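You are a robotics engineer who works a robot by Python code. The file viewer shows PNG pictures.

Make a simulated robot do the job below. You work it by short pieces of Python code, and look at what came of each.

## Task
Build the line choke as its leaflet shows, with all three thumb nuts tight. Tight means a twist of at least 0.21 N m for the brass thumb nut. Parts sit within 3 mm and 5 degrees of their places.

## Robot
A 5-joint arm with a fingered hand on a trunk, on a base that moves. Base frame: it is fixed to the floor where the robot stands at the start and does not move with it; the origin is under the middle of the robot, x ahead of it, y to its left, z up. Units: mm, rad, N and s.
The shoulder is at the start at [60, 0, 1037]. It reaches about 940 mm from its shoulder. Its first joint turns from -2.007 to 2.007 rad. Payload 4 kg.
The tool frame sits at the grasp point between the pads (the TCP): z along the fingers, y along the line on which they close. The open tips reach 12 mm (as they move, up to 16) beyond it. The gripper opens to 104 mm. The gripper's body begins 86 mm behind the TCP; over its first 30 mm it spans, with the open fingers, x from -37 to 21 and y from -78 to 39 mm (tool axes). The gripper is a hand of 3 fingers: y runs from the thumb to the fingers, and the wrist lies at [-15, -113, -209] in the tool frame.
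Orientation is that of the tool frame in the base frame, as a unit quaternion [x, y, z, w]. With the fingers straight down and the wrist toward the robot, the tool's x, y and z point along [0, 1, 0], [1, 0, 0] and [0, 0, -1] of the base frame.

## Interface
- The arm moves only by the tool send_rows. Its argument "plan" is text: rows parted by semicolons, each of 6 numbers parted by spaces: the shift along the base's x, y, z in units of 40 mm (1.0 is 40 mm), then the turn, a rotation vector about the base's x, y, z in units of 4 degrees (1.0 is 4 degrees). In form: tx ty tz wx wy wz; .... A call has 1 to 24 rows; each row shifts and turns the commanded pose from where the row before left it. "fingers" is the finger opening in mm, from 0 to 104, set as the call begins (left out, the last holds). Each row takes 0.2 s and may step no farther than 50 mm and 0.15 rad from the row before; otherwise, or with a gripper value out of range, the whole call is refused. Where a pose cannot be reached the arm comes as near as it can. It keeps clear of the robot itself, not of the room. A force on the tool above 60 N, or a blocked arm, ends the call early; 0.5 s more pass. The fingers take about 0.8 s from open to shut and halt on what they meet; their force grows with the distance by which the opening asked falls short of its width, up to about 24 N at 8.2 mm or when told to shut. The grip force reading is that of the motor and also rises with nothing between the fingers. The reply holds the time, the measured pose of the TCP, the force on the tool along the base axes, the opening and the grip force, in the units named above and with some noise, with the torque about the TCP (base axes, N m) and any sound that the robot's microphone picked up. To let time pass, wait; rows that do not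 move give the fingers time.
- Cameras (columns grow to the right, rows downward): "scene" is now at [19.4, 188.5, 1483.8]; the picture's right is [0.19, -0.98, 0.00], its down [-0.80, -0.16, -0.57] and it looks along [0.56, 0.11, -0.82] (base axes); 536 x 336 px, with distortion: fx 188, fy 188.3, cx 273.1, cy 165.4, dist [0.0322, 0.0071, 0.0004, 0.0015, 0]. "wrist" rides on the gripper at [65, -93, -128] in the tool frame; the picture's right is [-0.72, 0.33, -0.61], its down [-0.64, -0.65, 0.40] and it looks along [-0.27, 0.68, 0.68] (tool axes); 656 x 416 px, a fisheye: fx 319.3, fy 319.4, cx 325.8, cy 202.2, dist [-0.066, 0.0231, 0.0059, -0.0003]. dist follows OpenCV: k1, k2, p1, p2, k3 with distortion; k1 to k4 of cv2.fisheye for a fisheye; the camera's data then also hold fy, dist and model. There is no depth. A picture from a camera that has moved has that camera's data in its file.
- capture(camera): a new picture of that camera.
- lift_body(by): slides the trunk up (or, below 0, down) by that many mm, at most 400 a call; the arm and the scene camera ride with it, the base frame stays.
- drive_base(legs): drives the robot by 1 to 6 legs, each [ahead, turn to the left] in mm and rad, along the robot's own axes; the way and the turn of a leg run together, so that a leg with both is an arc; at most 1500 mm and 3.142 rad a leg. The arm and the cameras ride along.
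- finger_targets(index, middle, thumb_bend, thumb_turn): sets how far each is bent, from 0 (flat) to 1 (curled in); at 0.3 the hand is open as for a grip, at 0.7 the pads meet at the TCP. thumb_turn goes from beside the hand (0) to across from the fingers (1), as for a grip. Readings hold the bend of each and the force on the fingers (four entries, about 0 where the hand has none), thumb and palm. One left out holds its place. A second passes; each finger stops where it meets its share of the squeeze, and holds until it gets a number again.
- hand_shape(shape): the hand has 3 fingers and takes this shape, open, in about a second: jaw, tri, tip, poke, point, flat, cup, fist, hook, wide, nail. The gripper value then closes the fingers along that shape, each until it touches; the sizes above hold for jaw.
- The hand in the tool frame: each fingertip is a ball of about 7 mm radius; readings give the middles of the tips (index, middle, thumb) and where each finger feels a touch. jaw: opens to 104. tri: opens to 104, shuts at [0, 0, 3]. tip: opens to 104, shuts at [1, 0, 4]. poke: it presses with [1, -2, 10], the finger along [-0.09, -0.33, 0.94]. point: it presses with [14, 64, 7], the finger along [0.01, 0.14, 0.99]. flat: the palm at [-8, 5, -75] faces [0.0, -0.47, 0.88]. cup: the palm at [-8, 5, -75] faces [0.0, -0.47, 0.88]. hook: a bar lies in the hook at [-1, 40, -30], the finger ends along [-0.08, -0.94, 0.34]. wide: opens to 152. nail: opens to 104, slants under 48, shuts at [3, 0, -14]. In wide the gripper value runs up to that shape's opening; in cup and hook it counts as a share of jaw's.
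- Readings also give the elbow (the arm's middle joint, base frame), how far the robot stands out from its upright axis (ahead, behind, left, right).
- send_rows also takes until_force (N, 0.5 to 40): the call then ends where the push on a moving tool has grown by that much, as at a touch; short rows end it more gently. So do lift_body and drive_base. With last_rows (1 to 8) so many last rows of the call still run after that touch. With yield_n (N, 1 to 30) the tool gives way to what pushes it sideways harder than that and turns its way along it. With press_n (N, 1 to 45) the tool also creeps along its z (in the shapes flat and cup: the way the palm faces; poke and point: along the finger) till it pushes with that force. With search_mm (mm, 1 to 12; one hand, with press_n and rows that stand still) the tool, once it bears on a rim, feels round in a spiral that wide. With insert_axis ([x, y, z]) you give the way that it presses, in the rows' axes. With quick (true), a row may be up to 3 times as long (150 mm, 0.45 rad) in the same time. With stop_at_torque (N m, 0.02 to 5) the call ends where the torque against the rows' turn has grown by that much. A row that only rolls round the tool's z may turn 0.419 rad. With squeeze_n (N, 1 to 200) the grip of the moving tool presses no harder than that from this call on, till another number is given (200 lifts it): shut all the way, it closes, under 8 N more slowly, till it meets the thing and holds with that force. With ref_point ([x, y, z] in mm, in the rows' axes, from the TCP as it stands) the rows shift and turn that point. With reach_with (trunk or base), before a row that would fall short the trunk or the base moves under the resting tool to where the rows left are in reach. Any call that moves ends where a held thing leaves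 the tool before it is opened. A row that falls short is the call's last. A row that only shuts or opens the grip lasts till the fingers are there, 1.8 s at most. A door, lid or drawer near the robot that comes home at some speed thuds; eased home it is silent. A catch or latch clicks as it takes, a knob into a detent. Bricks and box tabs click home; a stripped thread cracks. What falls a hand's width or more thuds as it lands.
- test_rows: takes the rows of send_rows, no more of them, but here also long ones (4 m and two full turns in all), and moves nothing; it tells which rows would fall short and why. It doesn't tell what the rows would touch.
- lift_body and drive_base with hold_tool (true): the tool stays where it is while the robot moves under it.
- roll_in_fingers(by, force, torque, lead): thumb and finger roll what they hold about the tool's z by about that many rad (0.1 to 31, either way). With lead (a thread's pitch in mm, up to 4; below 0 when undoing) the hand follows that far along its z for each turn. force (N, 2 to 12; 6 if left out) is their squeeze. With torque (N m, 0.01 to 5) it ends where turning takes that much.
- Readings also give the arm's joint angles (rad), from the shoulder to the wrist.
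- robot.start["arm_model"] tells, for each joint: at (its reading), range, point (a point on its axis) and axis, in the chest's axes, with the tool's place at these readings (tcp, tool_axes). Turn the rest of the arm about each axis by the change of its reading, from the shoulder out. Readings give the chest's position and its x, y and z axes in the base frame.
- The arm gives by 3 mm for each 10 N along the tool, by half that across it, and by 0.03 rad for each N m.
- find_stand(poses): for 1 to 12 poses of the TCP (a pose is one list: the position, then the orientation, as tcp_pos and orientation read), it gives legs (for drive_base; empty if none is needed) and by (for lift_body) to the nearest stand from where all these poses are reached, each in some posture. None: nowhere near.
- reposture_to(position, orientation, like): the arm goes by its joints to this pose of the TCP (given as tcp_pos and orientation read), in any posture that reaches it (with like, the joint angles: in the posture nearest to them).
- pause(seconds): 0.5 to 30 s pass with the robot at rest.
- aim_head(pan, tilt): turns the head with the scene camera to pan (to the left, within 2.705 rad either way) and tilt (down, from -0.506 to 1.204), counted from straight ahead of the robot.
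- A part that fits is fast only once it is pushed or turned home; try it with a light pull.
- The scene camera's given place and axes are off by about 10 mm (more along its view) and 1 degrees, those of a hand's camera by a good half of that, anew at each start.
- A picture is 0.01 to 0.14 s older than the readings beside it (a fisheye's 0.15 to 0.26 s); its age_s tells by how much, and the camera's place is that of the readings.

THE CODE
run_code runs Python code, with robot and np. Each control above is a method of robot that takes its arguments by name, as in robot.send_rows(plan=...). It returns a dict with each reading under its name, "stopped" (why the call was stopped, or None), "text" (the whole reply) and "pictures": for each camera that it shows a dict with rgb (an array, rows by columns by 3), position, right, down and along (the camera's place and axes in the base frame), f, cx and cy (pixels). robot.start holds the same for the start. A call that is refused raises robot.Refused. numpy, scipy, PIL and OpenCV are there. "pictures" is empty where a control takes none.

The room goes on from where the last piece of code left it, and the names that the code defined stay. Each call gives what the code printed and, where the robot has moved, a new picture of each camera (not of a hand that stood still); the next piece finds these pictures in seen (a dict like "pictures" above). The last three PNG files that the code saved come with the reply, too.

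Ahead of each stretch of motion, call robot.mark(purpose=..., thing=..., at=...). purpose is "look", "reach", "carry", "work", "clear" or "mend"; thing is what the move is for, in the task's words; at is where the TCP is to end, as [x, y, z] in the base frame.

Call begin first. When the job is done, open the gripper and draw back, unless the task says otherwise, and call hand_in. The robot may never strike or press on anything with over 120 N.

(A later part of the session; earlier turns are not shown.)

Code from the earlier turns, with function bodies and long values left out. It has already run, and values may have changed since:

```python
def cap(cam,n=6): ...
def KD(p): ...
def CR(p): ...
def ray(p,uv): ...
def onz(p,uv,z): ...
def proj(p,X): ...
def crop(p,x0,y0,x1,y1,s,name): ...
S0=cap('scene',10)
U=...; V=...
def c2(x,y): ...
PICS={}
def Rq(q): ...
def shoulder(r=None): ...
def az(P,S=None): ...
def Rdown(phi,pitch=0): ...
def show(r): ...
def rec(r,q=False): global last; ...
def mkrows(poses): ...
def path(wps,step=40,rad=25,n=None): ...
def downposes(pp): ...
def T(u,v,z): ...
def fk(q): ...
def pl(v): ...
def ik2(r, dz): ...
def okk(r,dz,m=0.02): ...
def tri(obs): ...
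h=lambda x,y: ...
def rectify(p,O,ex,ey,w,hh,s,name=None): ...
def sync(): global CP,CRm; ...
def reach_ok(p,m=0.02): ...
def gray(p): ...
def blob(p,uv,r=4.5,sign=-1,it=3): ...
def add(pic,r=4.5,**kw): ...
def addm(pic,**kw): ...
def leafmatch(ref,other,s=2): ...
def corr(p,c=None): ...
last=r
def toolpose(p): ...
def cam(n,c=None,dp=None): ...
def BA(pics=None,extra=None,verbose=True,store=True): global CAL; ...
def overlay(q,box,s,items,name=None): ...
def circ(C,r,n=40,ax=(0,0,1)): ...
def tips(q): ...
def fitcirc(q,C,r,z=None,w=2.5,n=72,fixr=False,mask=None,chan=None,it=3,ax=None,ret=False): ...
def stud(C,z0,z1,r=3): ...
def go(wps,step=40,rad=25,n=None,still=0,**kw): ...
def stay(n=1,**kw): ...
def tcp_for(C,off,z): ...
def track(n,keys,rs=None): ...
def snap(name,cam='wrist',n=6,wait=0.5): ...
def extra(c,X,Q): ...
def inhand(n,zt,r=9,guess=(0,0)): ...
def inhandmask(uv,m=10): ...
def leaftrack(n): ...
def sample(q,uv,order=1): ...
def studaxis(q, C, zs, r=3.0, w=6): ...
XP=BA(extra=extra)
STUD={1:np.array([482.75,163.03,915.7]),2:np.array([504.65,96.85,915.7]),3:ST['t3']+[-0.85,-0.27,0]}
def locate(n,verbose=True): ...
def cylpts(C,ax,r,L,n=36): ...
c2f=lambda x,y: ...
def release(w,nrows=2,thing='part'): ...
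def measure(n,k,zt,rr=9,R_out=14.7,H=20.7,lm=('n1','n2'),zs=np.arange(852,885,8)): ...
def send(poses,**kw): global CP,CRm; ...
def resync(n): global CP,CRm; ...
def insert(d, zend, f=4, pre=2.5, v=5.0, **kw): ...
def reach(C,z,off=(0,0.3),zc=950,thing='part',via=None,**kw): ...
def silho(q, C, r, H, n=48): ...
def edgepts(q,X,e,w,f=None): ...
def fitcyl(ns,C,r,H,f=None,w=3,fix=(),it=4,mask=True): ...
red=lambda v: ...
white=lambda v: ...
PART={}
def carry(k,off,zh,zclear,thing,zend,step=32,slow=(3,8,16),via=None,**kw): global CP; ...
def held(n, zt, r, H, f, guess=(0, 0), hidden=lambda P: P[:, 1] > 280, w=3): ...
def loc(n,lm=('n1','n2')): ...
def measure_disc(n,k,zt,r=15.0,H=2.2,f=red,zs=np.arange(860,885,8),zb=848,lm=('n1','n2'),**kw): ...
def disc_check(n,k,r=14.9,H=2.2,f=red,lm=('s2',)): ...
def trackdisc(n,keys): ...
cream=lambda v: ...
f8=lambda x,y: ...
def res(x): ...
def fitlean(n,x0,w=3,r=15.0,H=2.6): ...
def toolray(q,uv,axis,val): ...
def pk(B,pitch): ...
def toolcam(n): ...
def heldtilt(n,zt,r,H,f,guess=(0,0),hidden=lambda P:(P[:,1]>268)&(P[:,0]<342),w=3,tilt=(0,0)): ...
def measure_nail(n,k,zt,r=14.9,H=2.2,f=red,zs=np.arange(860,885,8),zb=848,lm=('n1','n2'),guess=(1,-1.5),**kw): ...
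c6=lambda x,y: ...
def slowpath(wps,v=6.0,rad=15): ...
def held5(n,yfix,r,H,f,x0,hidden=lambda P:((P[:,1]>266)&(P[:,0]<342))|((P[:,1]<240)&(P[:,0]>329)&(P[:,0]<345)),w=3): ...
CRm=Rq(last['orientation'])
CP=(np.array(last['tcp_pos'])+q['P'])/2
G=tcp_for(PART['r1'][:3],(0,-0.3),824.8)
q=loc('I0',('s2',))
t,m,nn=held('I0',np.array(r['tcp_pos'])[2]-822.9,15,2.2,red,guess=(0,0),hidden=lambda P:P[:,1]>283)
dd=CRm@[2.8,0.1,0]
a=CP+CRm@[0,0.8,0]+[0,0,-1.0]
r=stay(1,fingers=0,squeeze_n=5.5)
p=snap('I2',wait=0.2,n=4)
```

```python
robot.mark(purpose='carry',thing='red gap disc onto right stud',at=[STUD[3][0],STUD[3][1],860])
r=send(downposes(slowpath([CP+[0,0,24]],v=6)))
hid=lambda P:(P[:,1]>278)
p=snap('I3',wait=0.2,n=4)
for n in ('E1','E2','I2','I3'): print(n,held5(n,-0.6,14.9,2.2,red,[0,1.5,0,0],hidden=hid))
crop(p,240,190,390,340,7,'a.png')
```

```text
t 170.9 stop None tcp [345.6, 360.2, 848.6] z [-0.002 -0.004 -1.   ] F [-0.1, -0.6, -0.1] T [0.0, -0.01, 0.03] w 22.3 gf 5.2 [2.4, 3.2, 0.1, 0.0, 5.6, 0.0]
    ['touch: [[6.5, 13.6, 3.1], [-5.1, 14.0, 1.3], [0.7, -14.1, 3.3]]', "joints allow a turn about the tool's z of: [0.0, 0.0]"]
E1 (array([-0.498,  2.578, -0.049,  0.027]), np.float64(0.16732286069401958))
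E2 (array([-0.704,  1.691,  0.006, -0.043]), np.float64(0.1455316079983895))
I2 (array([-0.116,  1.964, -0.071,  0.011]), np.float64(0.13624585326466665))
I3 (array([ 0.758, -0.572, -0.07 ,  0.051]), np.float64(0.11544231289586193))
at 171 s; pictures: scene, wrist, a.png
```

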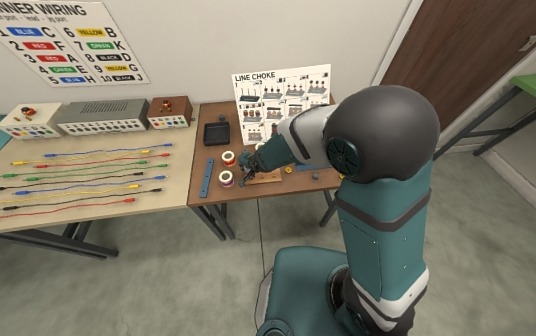

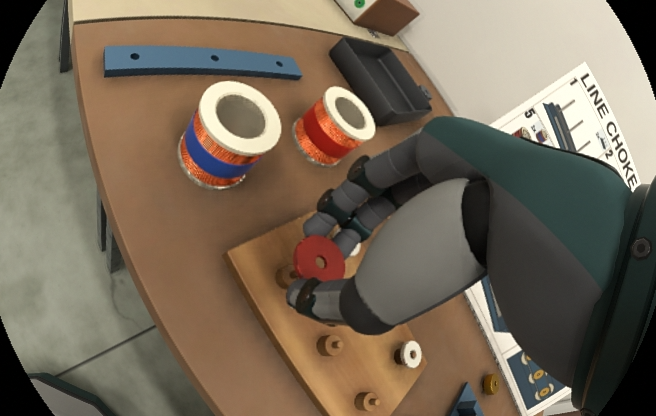

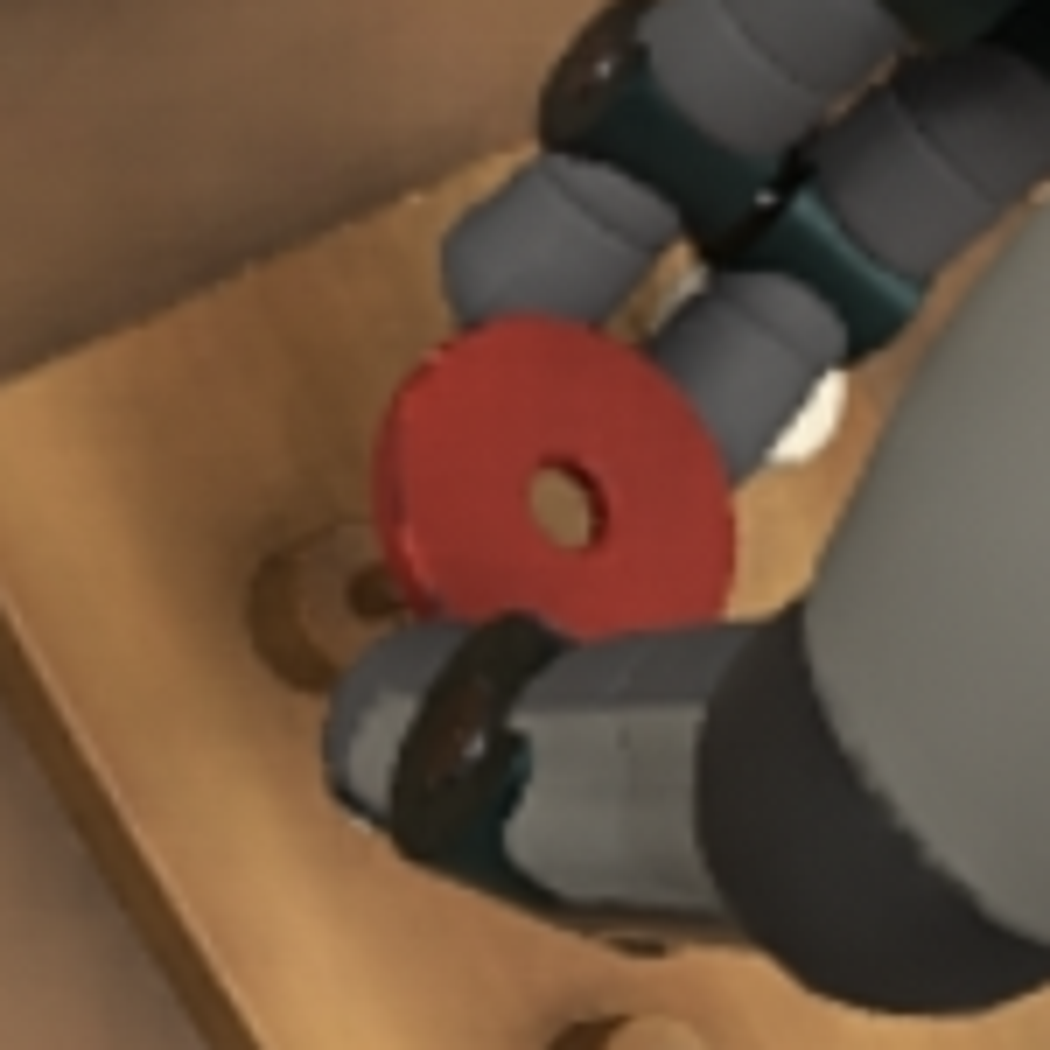

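```python
r=rec(robot.pause(seconds=1.0))
p=snap('I4',wait=0,n=4); print(held5('I4',-0.6,14.9,2.2,red,[0.7,-0.5,0,0],hidden=hid)); crop(p,240,190,390,340,7,'a.png')
```

```text
t 171.9 stop None tcp [345.6, 360.2, 848.4] z [-0.001 -0.002 -1.   ] F [0.3, 0.6, 0.9] T [0.0, -0.01, 0.0] w 22.3 gf 5.2 [2.3, 3.1, 0.0, 0.0, 5.5, 0.1]
    ['mean force: [0.22, 0.06, 0.03]', 'touch: [[5.8, 14.3, 2.9], [-5.6, 14.4, 2.3], [0.5, -13.9, 2.3]]']
(array([ 0.678, -0.448, -0.082,  0.048]), np.float64(0.1339500376352074))
at 172 s; pictures: scene, wrist, a.png
```

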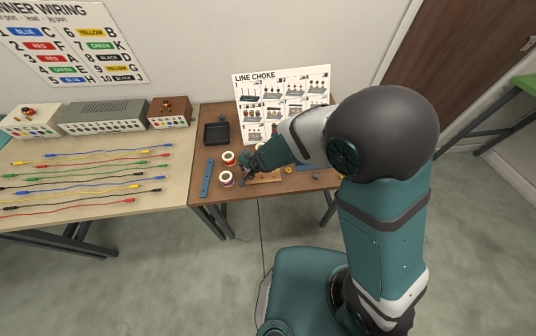

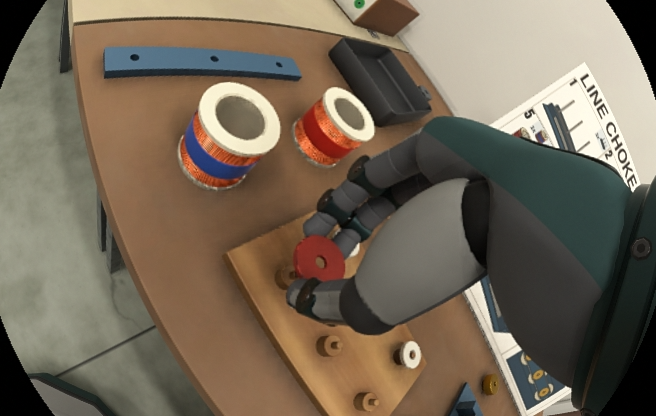

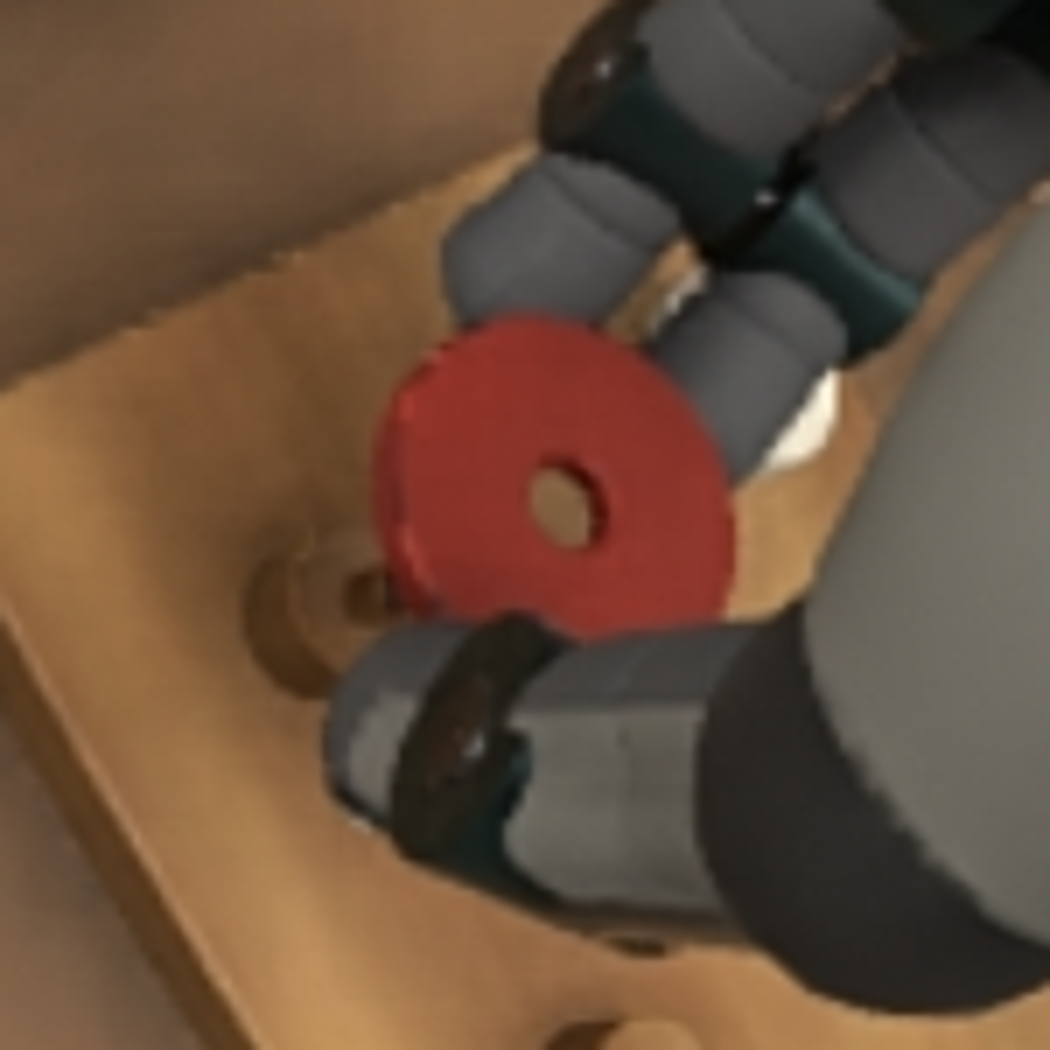

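```python
r=send(downposes(slowpath([T(462,125,872)],v=8)))
p=snap('I5',wait=0.2,n=4); print(held5('I5',-0.6,14.9,2.2,red,[0.7,-0.5,0,0],hidden=hid)); crop(p,240,190,390,340,7,'a.png')
```

```text
t 174.5 stop stopped in row 11: the held thing left the tool; the commanded pose is now the measured one tcp [375.2, 308.7, 863.5] z [-0.002 -0.004 -1.   ] F [0.2, 0.6, 0.6] T [0.0, -0.02, -0.03] w 7.1 gf 0.0 [0.0, 0.0, 0.1, 0.0, 0.1, 0.0]
    ["joints allow a turn about the tool's z of: [0.0, 0.0]", 'stopped in row 11: the held thing left the tool; the commanded pose is now the measured one']
(array([ 0.471, -1.376,  0.004, -0.146]), np.float64(0.5015904799729443))
at 175 s; pictures: scene, wrist, a.png
```

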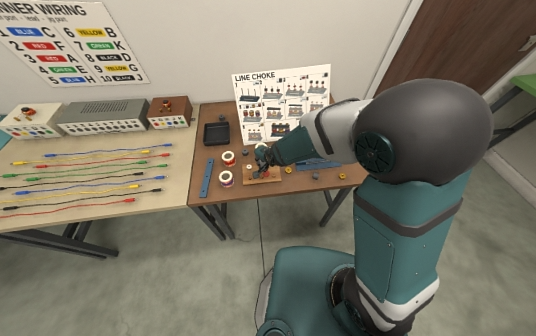

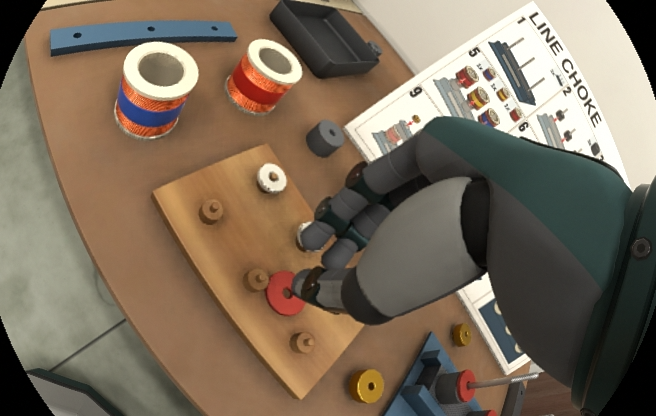

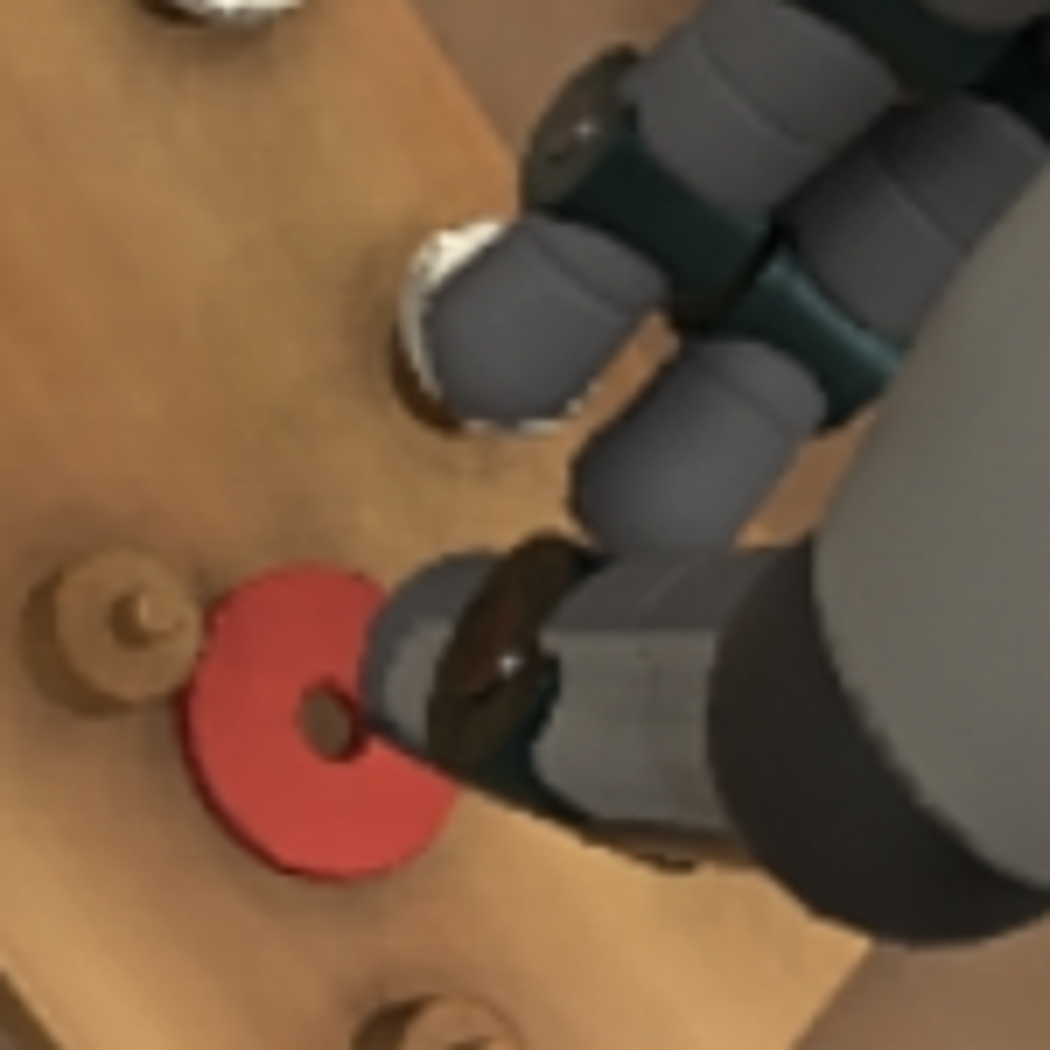

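```python
r=rec(robot.pause(seconds=0.5)); sync()
q=loc('I6',('s2','n2')); trackdisc('I6',['w1']); q=locate('I6')
X0=onz(q,[286.5,293],813); zt=q['P'][2]-813
t,m,nn=held('I6',zt,14.9,2.2,red,guess=((X0-q['P'])@q['R'])[:2],hidden=lambda P:(P[:,0]>288)&(P[:,1]<305)); C=q['P']+q['R']@t; print(C,C@U,C@V,m,nn); PART['rf']=np.r_[C,14.9,2.2]
for k in ('r1','r2','r3','w1','w2','w3','cr','cy','cb'): print(k,PART[k][:3]@U,PART[k][:3]@V)
crop(PICS['F3'],290,40,370,110,12,'a.png'); crop(PICS['I6'],330,10,410,80,12,'b.png')
X,e=tri([(cam('F3'),[335,66]),(cam('I6'),[377,48])]); print(X,e,X@U,X@V)
X=onz(S0,c2(262,405),822); print(X,X@U,X@V, onz(S0,c2(404,627),822)-XP['s2'])
print(shoulder()@U,shoulder()@V)
```

```text
t 175.2 stop None tcp [375.2, 308.8, 863.6] z [-0.002 -0.004 -1.   ] F [0.1, 1.0, -0.5] T [0.0, -0.01, -0.02] w 0.0 gf 4.9 [0.0, 0.0, 0.1, 0.1, 0.0, 0.0]
    ['mean force: [-0.39, 0.0, -0.2]']
I6 2 dp [ 0.865 -0.242  0.188  0.739 -0.52  -1.213] rms 0.09761829246365648
I6 3 dp [ 0.547 -0.397 -0.105 -0.377 -1.232  1.141] rms 0.5032501972941418
[381.404 299.81  813.034] 457.610461686131 161.08324411124565 0.09643164367712576 44
r1 442.81403856605124 229.45428535320502
r2 442.36430695661664 179.7893052359481
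r3 441.90336280263404 130.00658754087635
w1 494.7159209154039 229.32633217214564
w2 494.2262134490366 179.46847486281212
w3 493.7812826745737 129.67124242914755
cr 548.1369982396321 313.3260593779668
cy 576.8876991042308 167.9994669246553
cb 446.5244634795739 322.76130617776846
[677.018 597.968 821.958] [array([0.514, 0.665]), array([-0.532, -0.741])] 833.4643508217499 348.2179256348824
[686.244 605.285 822.   ] 844.5551463539751 352.17602895584236 [ 5.661  2.218 -0.258]
9.308031845651863 -3.067410497525677
at 175 s; pictures: scene, wrist, a.png, b.png
```

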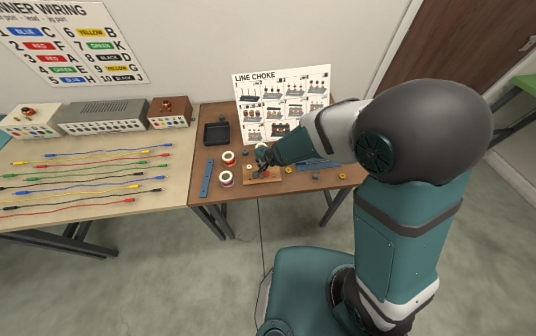

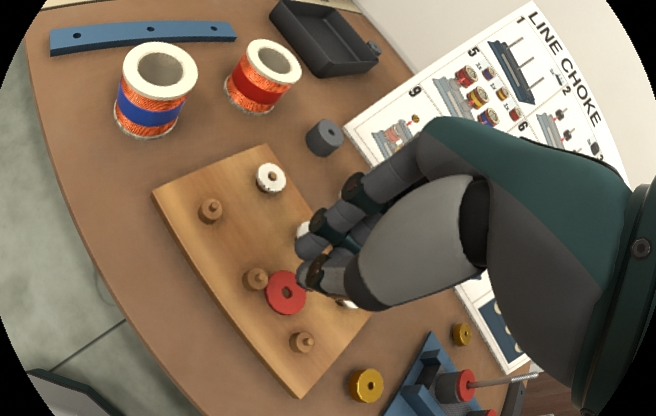

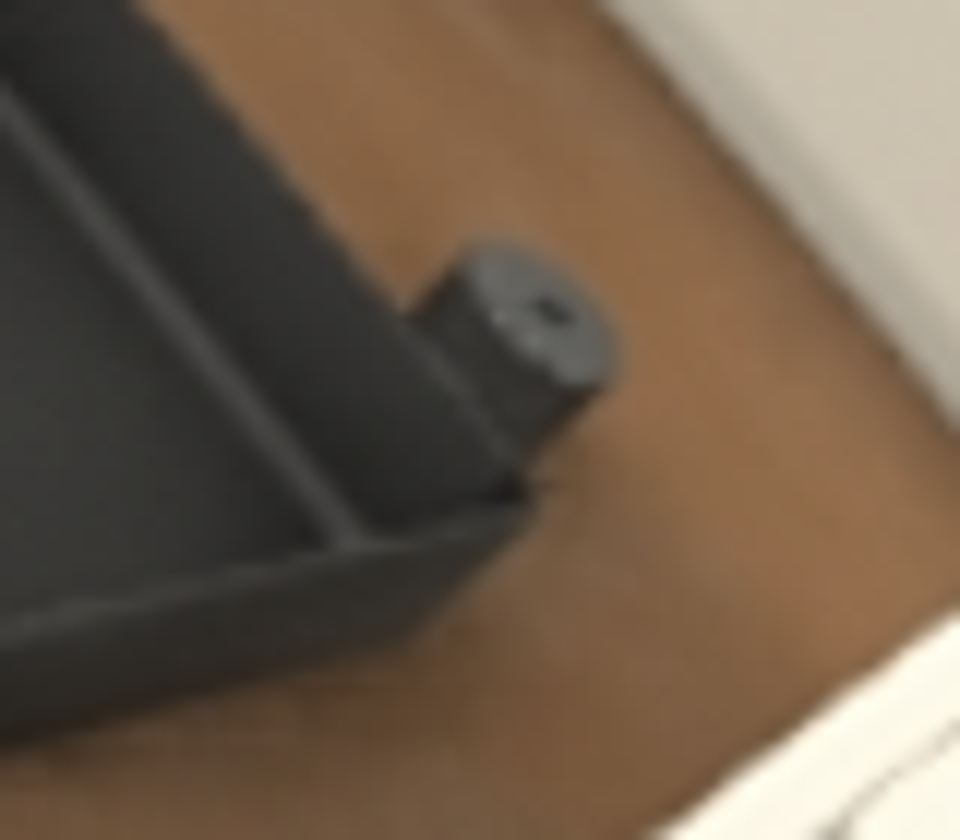

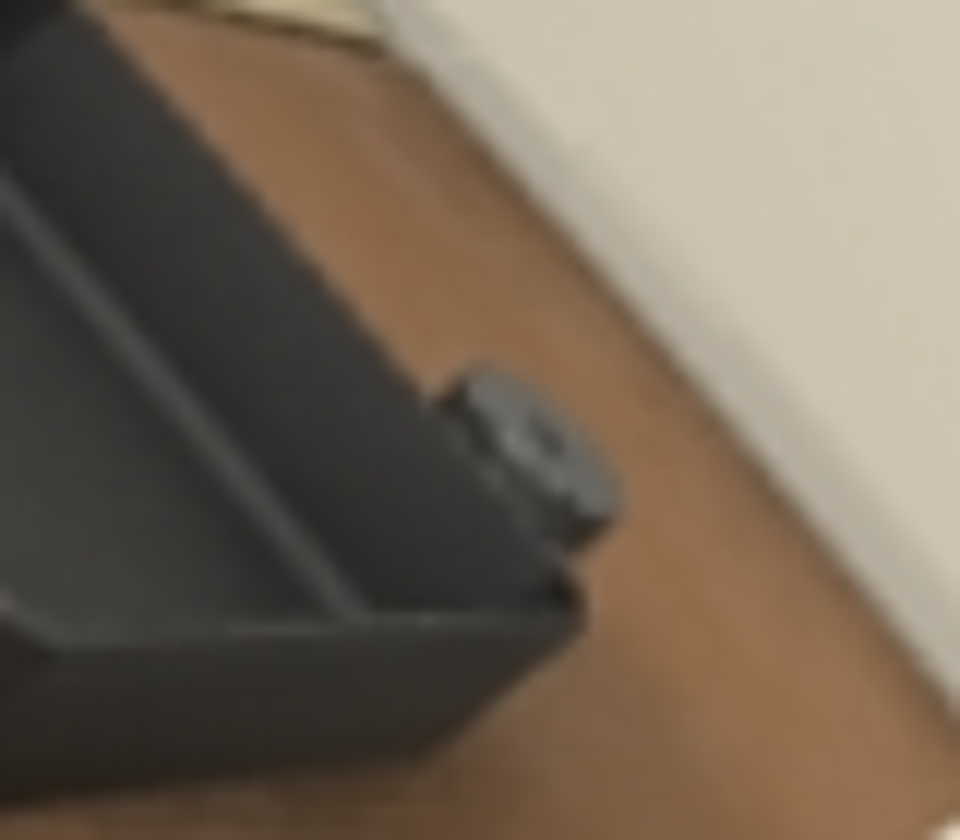

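```python
PART['sf']=np.r_[T(835,349,822),14.7,20.7]
robot.mark(purpose='mend',thing='stand from which the fallen red gap disc can be gripped',at=list(T(475,163,890)))
r=go([T(475,163,890)],step=20)
r=rec(robot.drive_base(legs=[[0,1.323],[141,0]],hold_tool=True)); sync(); print(r['text']); print(shoulder()@U,shoulder()@V)
```

```text
t 176.2 stop None tcp [397.9, 307.1, 888.3] z [-0.004  0.    -1.   ] F [0.0, -0.1, -0.5] T [0.0, 0.01, 0.0] w 0.0 gf 5.4 [0.1, 0.1, 0.0, 0.0, 0.0, 0.1]
    ["joints allow a turn about the tool's z of: [0.0, 0.0]"]
t 178.4 stop None tcp [395.9, 308.8, 888.6] z [ 0.004 -0.002 -1.   ] F [-0.3, -0.2, -0.8] T [0.02, 0.02, 0.0] w 0.0 gf 5.6 [0.1, 0.0, 0.0, 0.1, 0.0, 0.0]
    ['cut short: leg 1']
time_s: 178.4
tcp_pos: [395.9, 308.8, 888.6]
orientation: [0.452, 0.892, 0.0, 0.002]
ft_force: [-0.3, -0.2, -0.8]
ft_torque: [0.02, 0.02, 0.0]
width: 0.0
gripper_force: 5.6
shape: tri
bend: [0.7, 0.71, 0.7, 1.0]
finger forces: [0.1, 0.0, 0.0, 0.1, 0.0, 0.0]
fingertips: [[7.7, 3.9, 3.5], [-7.1, 3.0, 3.4], [0.1, -4.9, 2.8]]
joint angles: [-0.476, 0.271, 0.0, 2.208, 0.0, 0.014, -0.005]
elbow: [115.4, 84.1, 1355.5]
trunk travel left (down, up): [-550.0, 440.0]
robot x, y, heading: [-49.9, -2.5, 0.153]
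stands out: [534.0, 286.0, 326.0, 326.0]
chest position: [-50.1, 0.1, 1036.5]
chest axes: [[0.9885, 0.1514, -0.0001], [-0.1514, 0.9885, -0.0001], [0.0, 0.0001, 1.0]]
head pan, tilt: [0.194, 0.958]
cut short: leg 1
11.676049679298034 5.730603797730593
at 178 s; pictures: scene, wrist
```

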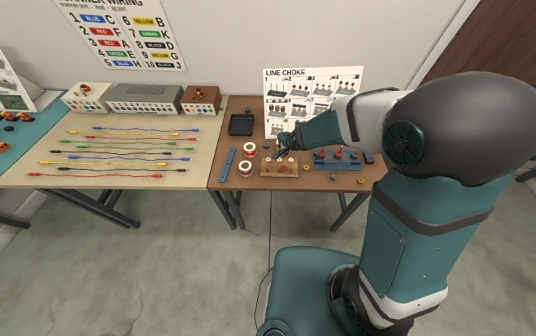

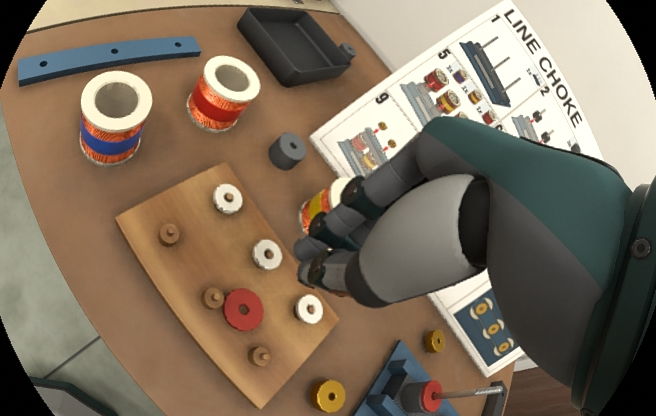

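```python
r=rec(robot.drive_base(legs=[[0,1.171],[141,0]])); sync(); print(r['robot x, y, heading'],r['chest position'],r['chest axes'],shoulder()@U,shoulder()@V)
def swing(P1,zmid=None,step=45,dmax=0.13,R1=None):
    # arc about the shoulder from the present pose to P1, fingers down
    S=shoulder(); a0=np.arctan2(*(CP-S)[1::-1]); a1=np.arctan2(*(np.array(P1)-S)[1::-1]); r0=np.hypot(*(CP-S)[:2]); r1=np.hypot(*(np.array(P1)-S)[:2])
    L=np.hypot((r0+r1)/2*abs(a1-a0),np.hypot(r1-r0,P1[2]-CP[2])); n=2
    while True:
        w=np.minimum(1,np.minimum((np.arange(n)+1)/2.5,(n-np.arange(n))/3.0)); f=w.max()/w.sum()
        if L*f<=step*min(1,(r0+r1)/2/max(r0,r1)) and abs(a1-a0)*f<=dmax: break
        n+=1
    out=[]
    for s in np.cumsum(w)/w.sum():
        a=a0+(a1-a0)*s; rr=r0+(r1-r0)*s; z=CP[2]+(P1[2]-CP[2])*s
        if zmid: z+=(zmid-(CP[2]+P1[2])/2)*np.sin(np.pi*s)
        out.append(np.array([S[0]+rr*np.cos(a),S[1]+rr*np.sin(a),z]))
    return out
G=tcp_for(PART['rf'][:3],(3.5,-1),880)
robot.mark(purpose='reach',thing='red gap disc',at=[G[0],G[1],803])
pp=swing(G); print(len(pp),[reach_ok(p) for p in pp],np.hypot(*(G-shoulder())[:2]))
r=send(downposes(pp+[G]))
r=rec(robot.hand_shape(shape='nail'))
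r=stay(1,fingers=36); print(r['fingertips'])
p=snap('J0'); q=cam('J0')
overlay(q,(100,100,450,400),3,[(circ(PART[k][:3],PART[k][3]),(0,0,255)) for k in ('rf','w1','w2','w3','cy')],'a.png');
```

```text
t 184.6 stop None tcp [-126.3, 672.6, 886.5] z [ 0.002  0.    -1.   ] F [0.3, 0.5, 0.1] T [-0.07, 0.02, 0.02] w 0.0 gf 5.4 [0.1, 0.0, 0.0, 0.0, 0.1, 0.0]
[-14.0, 142.4, 1.323] [-14.1, 141.9, 1036.7] [[0.2421, 0.9702, -0.0025], [-0.9702, 0.2421, -0.0002], [0.0004, 0.0024, 1.0]] 64.81721575713645 189.32438448729425
20 [True, True, True, True, True, True, True, True, True, True, True, True, True, True, True, True, True, True, True, True] 394.65756171869145
t 189.2 stop None tcp [382.7, 297.3, 881.9] z [ 0.005  0.003 -1.   ] F [0.5, -0.7, -1.2] T [0.0, 0.05, -0.02] w 0.0 gf 5.8 [0.0, 0.0, 0.1, 0.0, 0.1, 0.0]
    ["joints allow a turn about the tool's z of: [0.0, 0.0]"]
t 190.1 stop None tcp [384.5, 295.4, 882.7] z [ 0.004  0.002 -1.   ] F [-0.2, 0.1, -0.3] T [-0.01, -0.02, 0.03] w 95.6 gf 0.0 [0.1, 0.1, 0.1, 0.1, 0.1, 0.0]
t 192.1 stop None tcp [384.5, 295.4, 882.7] z [ 0.004  0.002 -1.   ] F [1.0, 0.3, 0.6] T [0.02, 0.02, 0.01] w 36.3 gf 0.1 [0.0, 0.0, 0.1, 0.0, 0.0, 0.1]
    ['mean force: [0.25, -0.08, 0.0]', "joints allow a turn about the tool's z of: [0.0, 0.0]"]
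[[2.0, 25.5, -13.7], [-9.1, -4.0, -48.1], [1.5, -26.5, -14.8]]
at 192 s; pictures: scene, wrist, a.png
```

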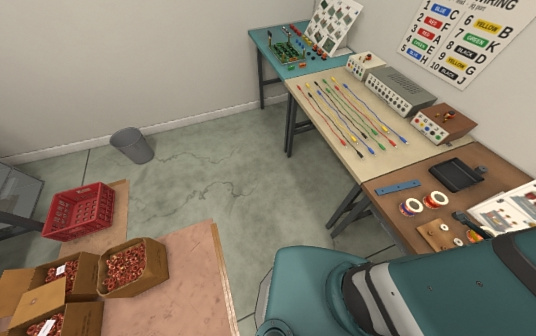

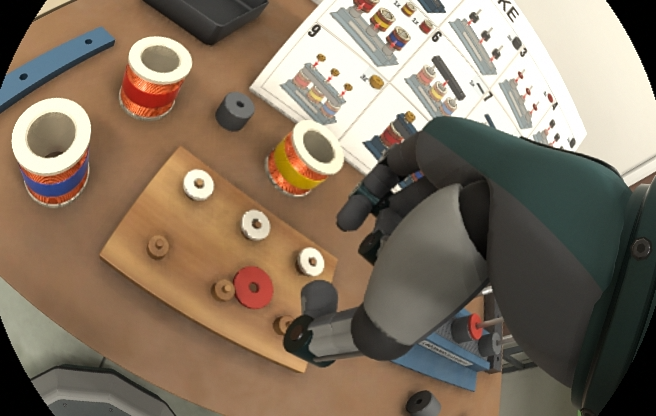

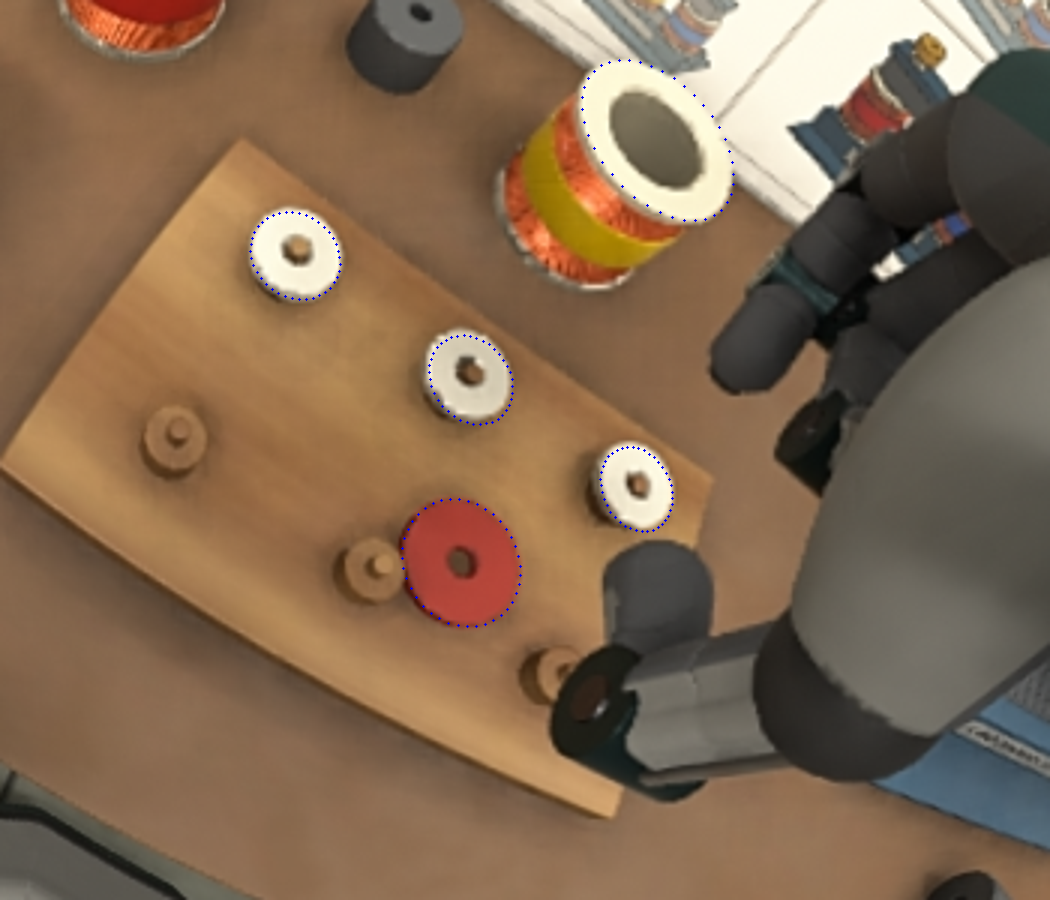

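```python
trackdisc('J0',['w1','w2','w3']); track('J0',['s2']); leaftrack('J0'); q=locate('J0'); resync('J0')
x,m,nn=fitcyl(['J0'],PART['rf'][:3],14.9,2.2,red,fix=(2,3,4),mask=False); print(x,m); PART['rf']=x
G=tcp_for(x[:3],(3.0,-1),818)
r=go([G+[0,0,15],G],step=22,rad=8,still=2)
p=snap('J1'); trackdisc('J1',['w1','w2']); track('J1',['s2']); q=locate('J1')
t,m,nn=held('J1',q['P'][2]-813,14.9,2.2,red,guess=(3,-1),hidden=lambda P:(P[:,1]>278)); print(t,m,nn,q['P']-CP,np.array(r['tcp_pos'])-CP)
crop(p,230,180,400,340,7,'a.png')
```

```text
J0 53 dp [-1.19  -0.947  0.791  0.608 -1.264  2.388] rms 0.24796274400612495
[380.701 298.933 813.034  14.9     2.2  ] 0.11760520472551939
t 193.6 stop None tcp [381.1, 296.1, 817.3] z [-0.003 -0.    -1.   ] F [-0.1, 0.5, -0.2] T [-0.02, 0.0, 0.01] w 36.8 gf 0.0 [0.0, 0.1, 0.0, 0.0, 0.1, 0.0]
    ['mean force: [0.09, 0.04, -0.01]', "joints allow a turn about the tool's z of: [0.0, 0.0]"]
J1 3 dp [-0.992 -1.37   1.424  1.265 -1.359 -0.087] rms 0.5212207082465217
[3.639 1.271 5.529] 0.13735441029225193 42 [-2.041 -1.364  0.529] [-1.206 -0.108 -0.7  ]
at 194 s; pictures: scene, wrist, a.png
```

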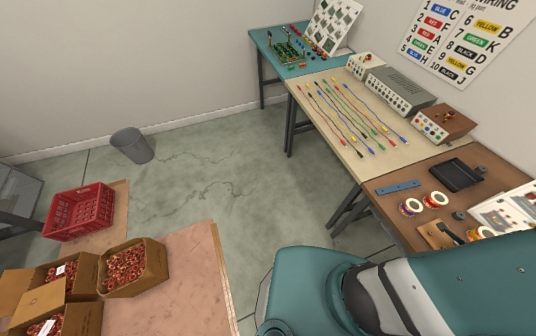

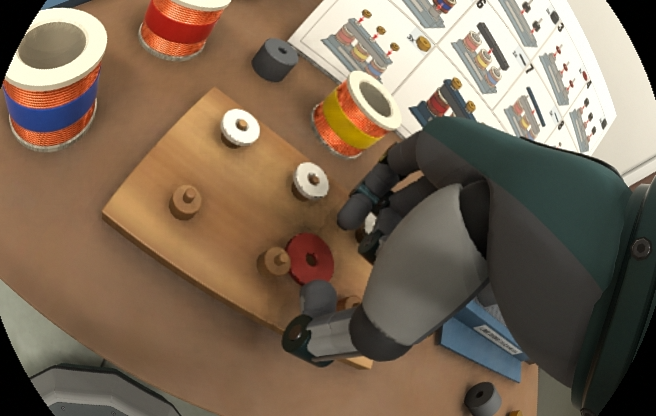

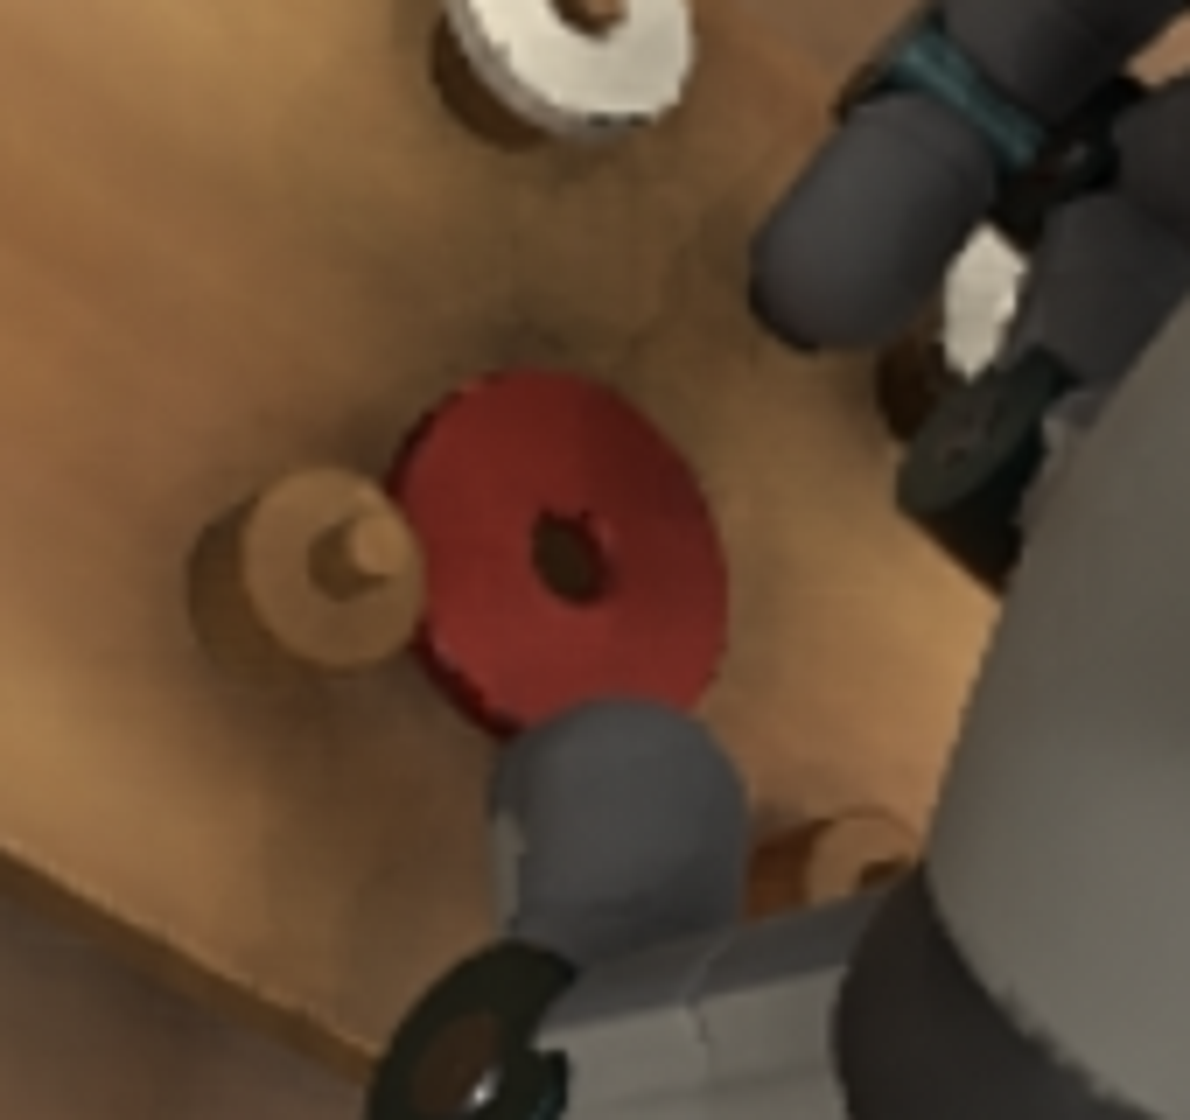

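```python
a=CP+CRm@[0.3,1.8,0]
r=send(downposes([np.array([a[0],a[1],z]) for z in (814,810,807,805,803,801,799.5)]),until_force=2.5); print(r['fingertips'])
p=snap('J2',wait=0.2); crop(p,230,180,400,340,7,'a.png')
```

```text
t 195.4 stop stopped in row 6: the force on the tool changed by as much as was asked; the commanded pose now lies on the row's line, as far along as the tool got tcp [382.5, 296.8, 803.7] z [-0.003  0.003 -1.   ] F [0.4, -1.3, 1.7] T [0.01, -0.03, -0.02] w 36.2 gf 0.1 [2.1, 0.0, 0.0, 0.1, 0.1, 0.1]
    ['touch: [[4.9, 20.8, -6.8], -, -]', "joints allow a turn about the tool's z of: [0.0, 0.0]", "stopped in row 6: the force on the tool changed by as much as was asked; the commanded pose now lies on the row's line, as far along as the tool got"]
[[2.0, 25.5, -13.7], [-9.0, -4.2, -47.0], [1.5, -26.5, -14.8]]
at 195 s; pictures: scene, wrist, a.png
```

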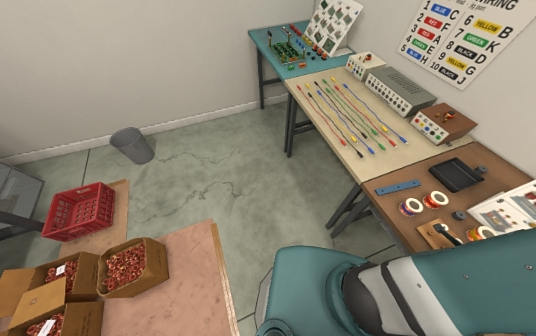

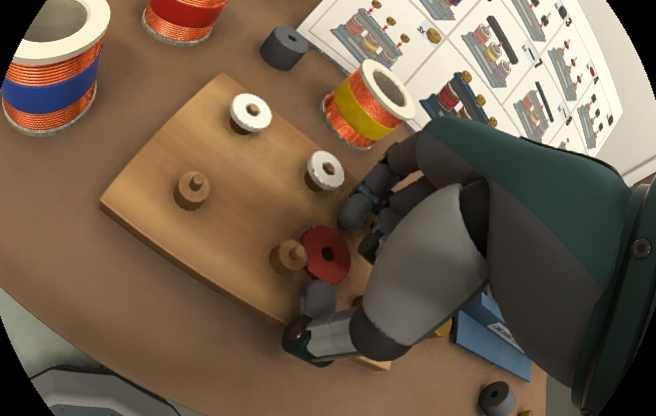

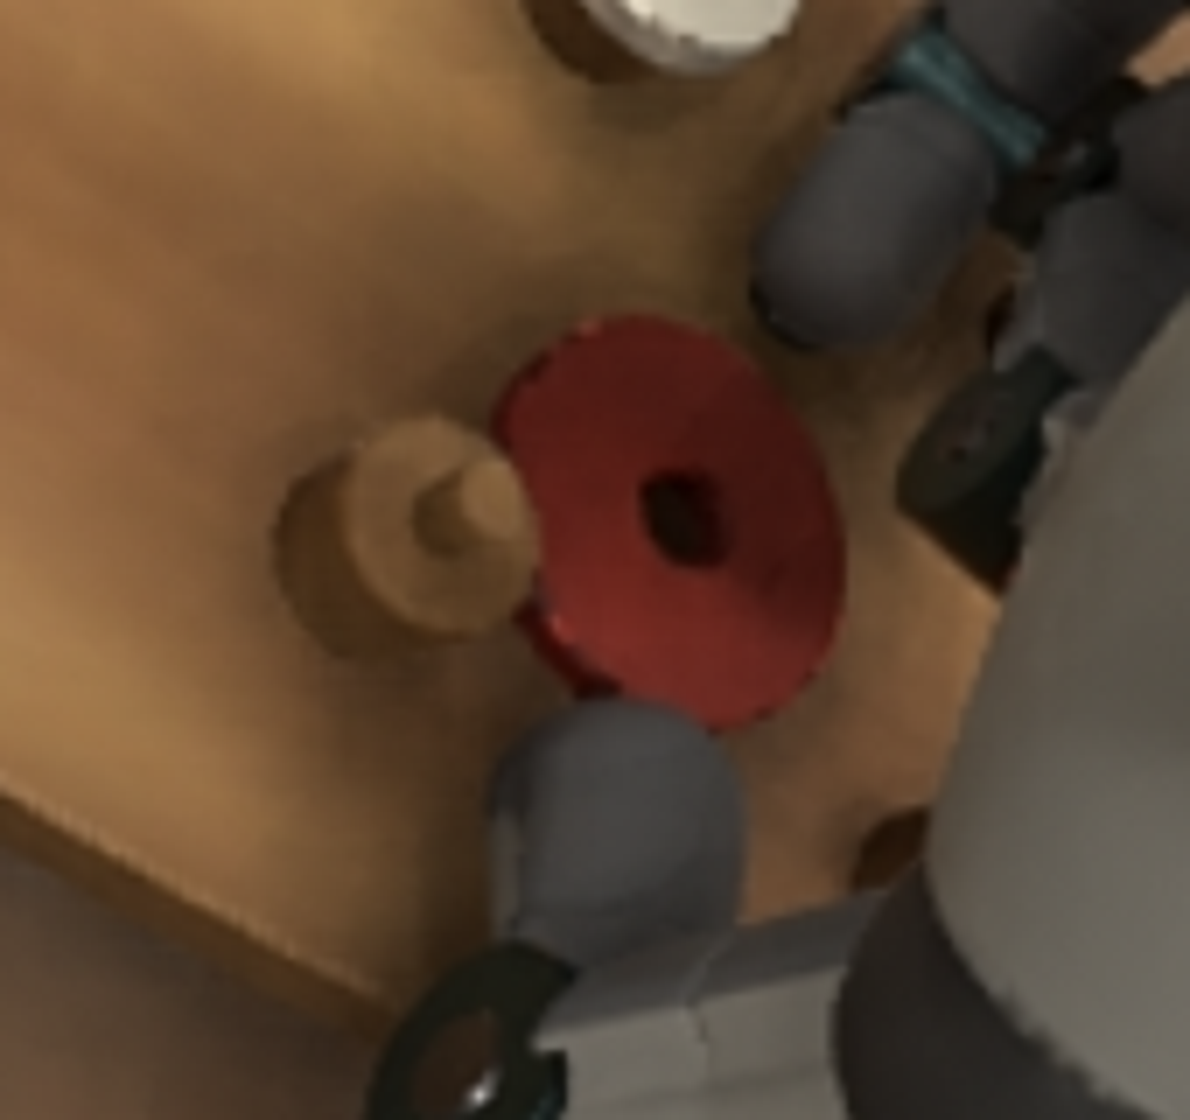

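```python
print([r_ for r_ in range(370,395) if okk(r_,-228,0.0)][0])
Rk=CRm.copy(); Pk=CP.copy()
r=stay(1,press_n=3)
r=stay(1,fingers=0,squeeze_n=5,press_n=3); print(r['fingertips'])
p=snap('J3',wait=0.1,n=4); print(held5('J3',-2.0,14.9,2.2,red,[3,-10,0,0],hidden=lambda P:((P[:,1]>266)&(P[:,0]<342))|((P[:,1]<240)&(P[:,0]>329)&(P[:,0]<345))|((P[:,0]<312)&(P[:,1]>240))))
def tcp_off(C,off,pitch=0):
    P=np.array(C,float)
    for _ in range(4): R=Rdown(az(P),pitch); P=np.array(C)-R@np.array(off,float)
    return P,R
ped=np.r_[PART['r3'][:2]+[-0.7,-0.9],831.5]
G,RG=tcp_off(ped,(4,-2,-9.5),0.05)
robot.mark(purpose='mend',thing='red gap disc onto its peg, to grip it from below',at=list(G))
pp=slowpath([[CP[0],CP[1],G[2]],G],v=6,rad=5); n=len(pp)
r=send([(p,Rdown(az(p),0.05*np.clip((i+1-n*.3)/(n*.6),0,1))) for i,p in enumerate(pp)]+[(G,RG)])
p=snap('J4',wait=0.3,n=4); trackdisc('J4',['w1','w2']); track('J4',['s2']); q=locate('J4')
x,m=held5('J4',-2.0,14.9,2.2,red,[3,-10,0,0]); C=q['P']+q['R']@[x[0],-2,x[1]]; print(x,m,C,PART['r3'][:3]-C)
overlay(q,(230,180,400,340),7,[(circ(np.r_[PART['r3'][:2],819.7],7.2),(0,255,0)),(circ(np.r_[PART['r3'][:2],810],7.2),(0,255,0)),(circ(np.r_[PART['r2'][:2],819.7],7.2),(0,255,0))],'a.png');
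```

```text
382
t 195.9 stop None tcp [382.3, 296.8, 803.9] z [-0.003  0.003 -1.   ] F [0.5, 1.7, 3.3] T [0.02, -0.03, 0.05] w 36.2 gf 0.0 [2.8, 0.0, 0.0, 0.0, 0.1, 0.0]
    ['touch: [[4.9, 20.6, -6.1], -, -]', "joints allow a turn about the tool's z of: [0.0, 0.0]"]
t 197.2 stop None tcp [382.1, 296.7, 804.0] z [-0.003 -0.    -1.   ] F [-0.8, -0.4, 4.0] T [0.0, -0.03, 0.03] w 23.4 gf 5.1 [5.7, 0.1, 0.0, 0.0, 6.4, 0.0]
    ['touch: [[3.3, 14.4, -9.8], -, [0.7, -14.3, -8.0]]', "joints allow a turn about the tool's z of: [0.0, 0.0]"]
[[2.5, 18.2, -13.9], [-9.6, -4.8, -51.3], [1.3, -20.7, -15.3]]
(array([ 4.366, -9.852, -0.049, -0.03 ]), np.float64(0.1126110326972185))
t 199.8 stop None tcp [378.5, 260.0, 820.5] z [-0.049 -0.004 -0.999] F [0.1, 0.2, 0.6] T [0.01, -0.01, 0.03] w 22.0 gf 4.5 [5.4, 0.0, 0.0, 0.1, 4.9, 0.0]
    ['touch: [[2.6, 13.8, -7.2], -, [0.5, -15.3, -7.4]]', "joints allow a turn about the tool's z of: [0.0, 0.0]"]
J4 3 dp [-1.942 -0.366  0.42   0.718 -0.656  2.318] rms 0.505073801515413
[ 5.163 -9.279 -0.002 -0.007] 0.1515656565467829 [374.229 264.601 830.141] [ 2.307  0.73  -7.441]
at 200 s; pictures: scene, wrist, a.png
```

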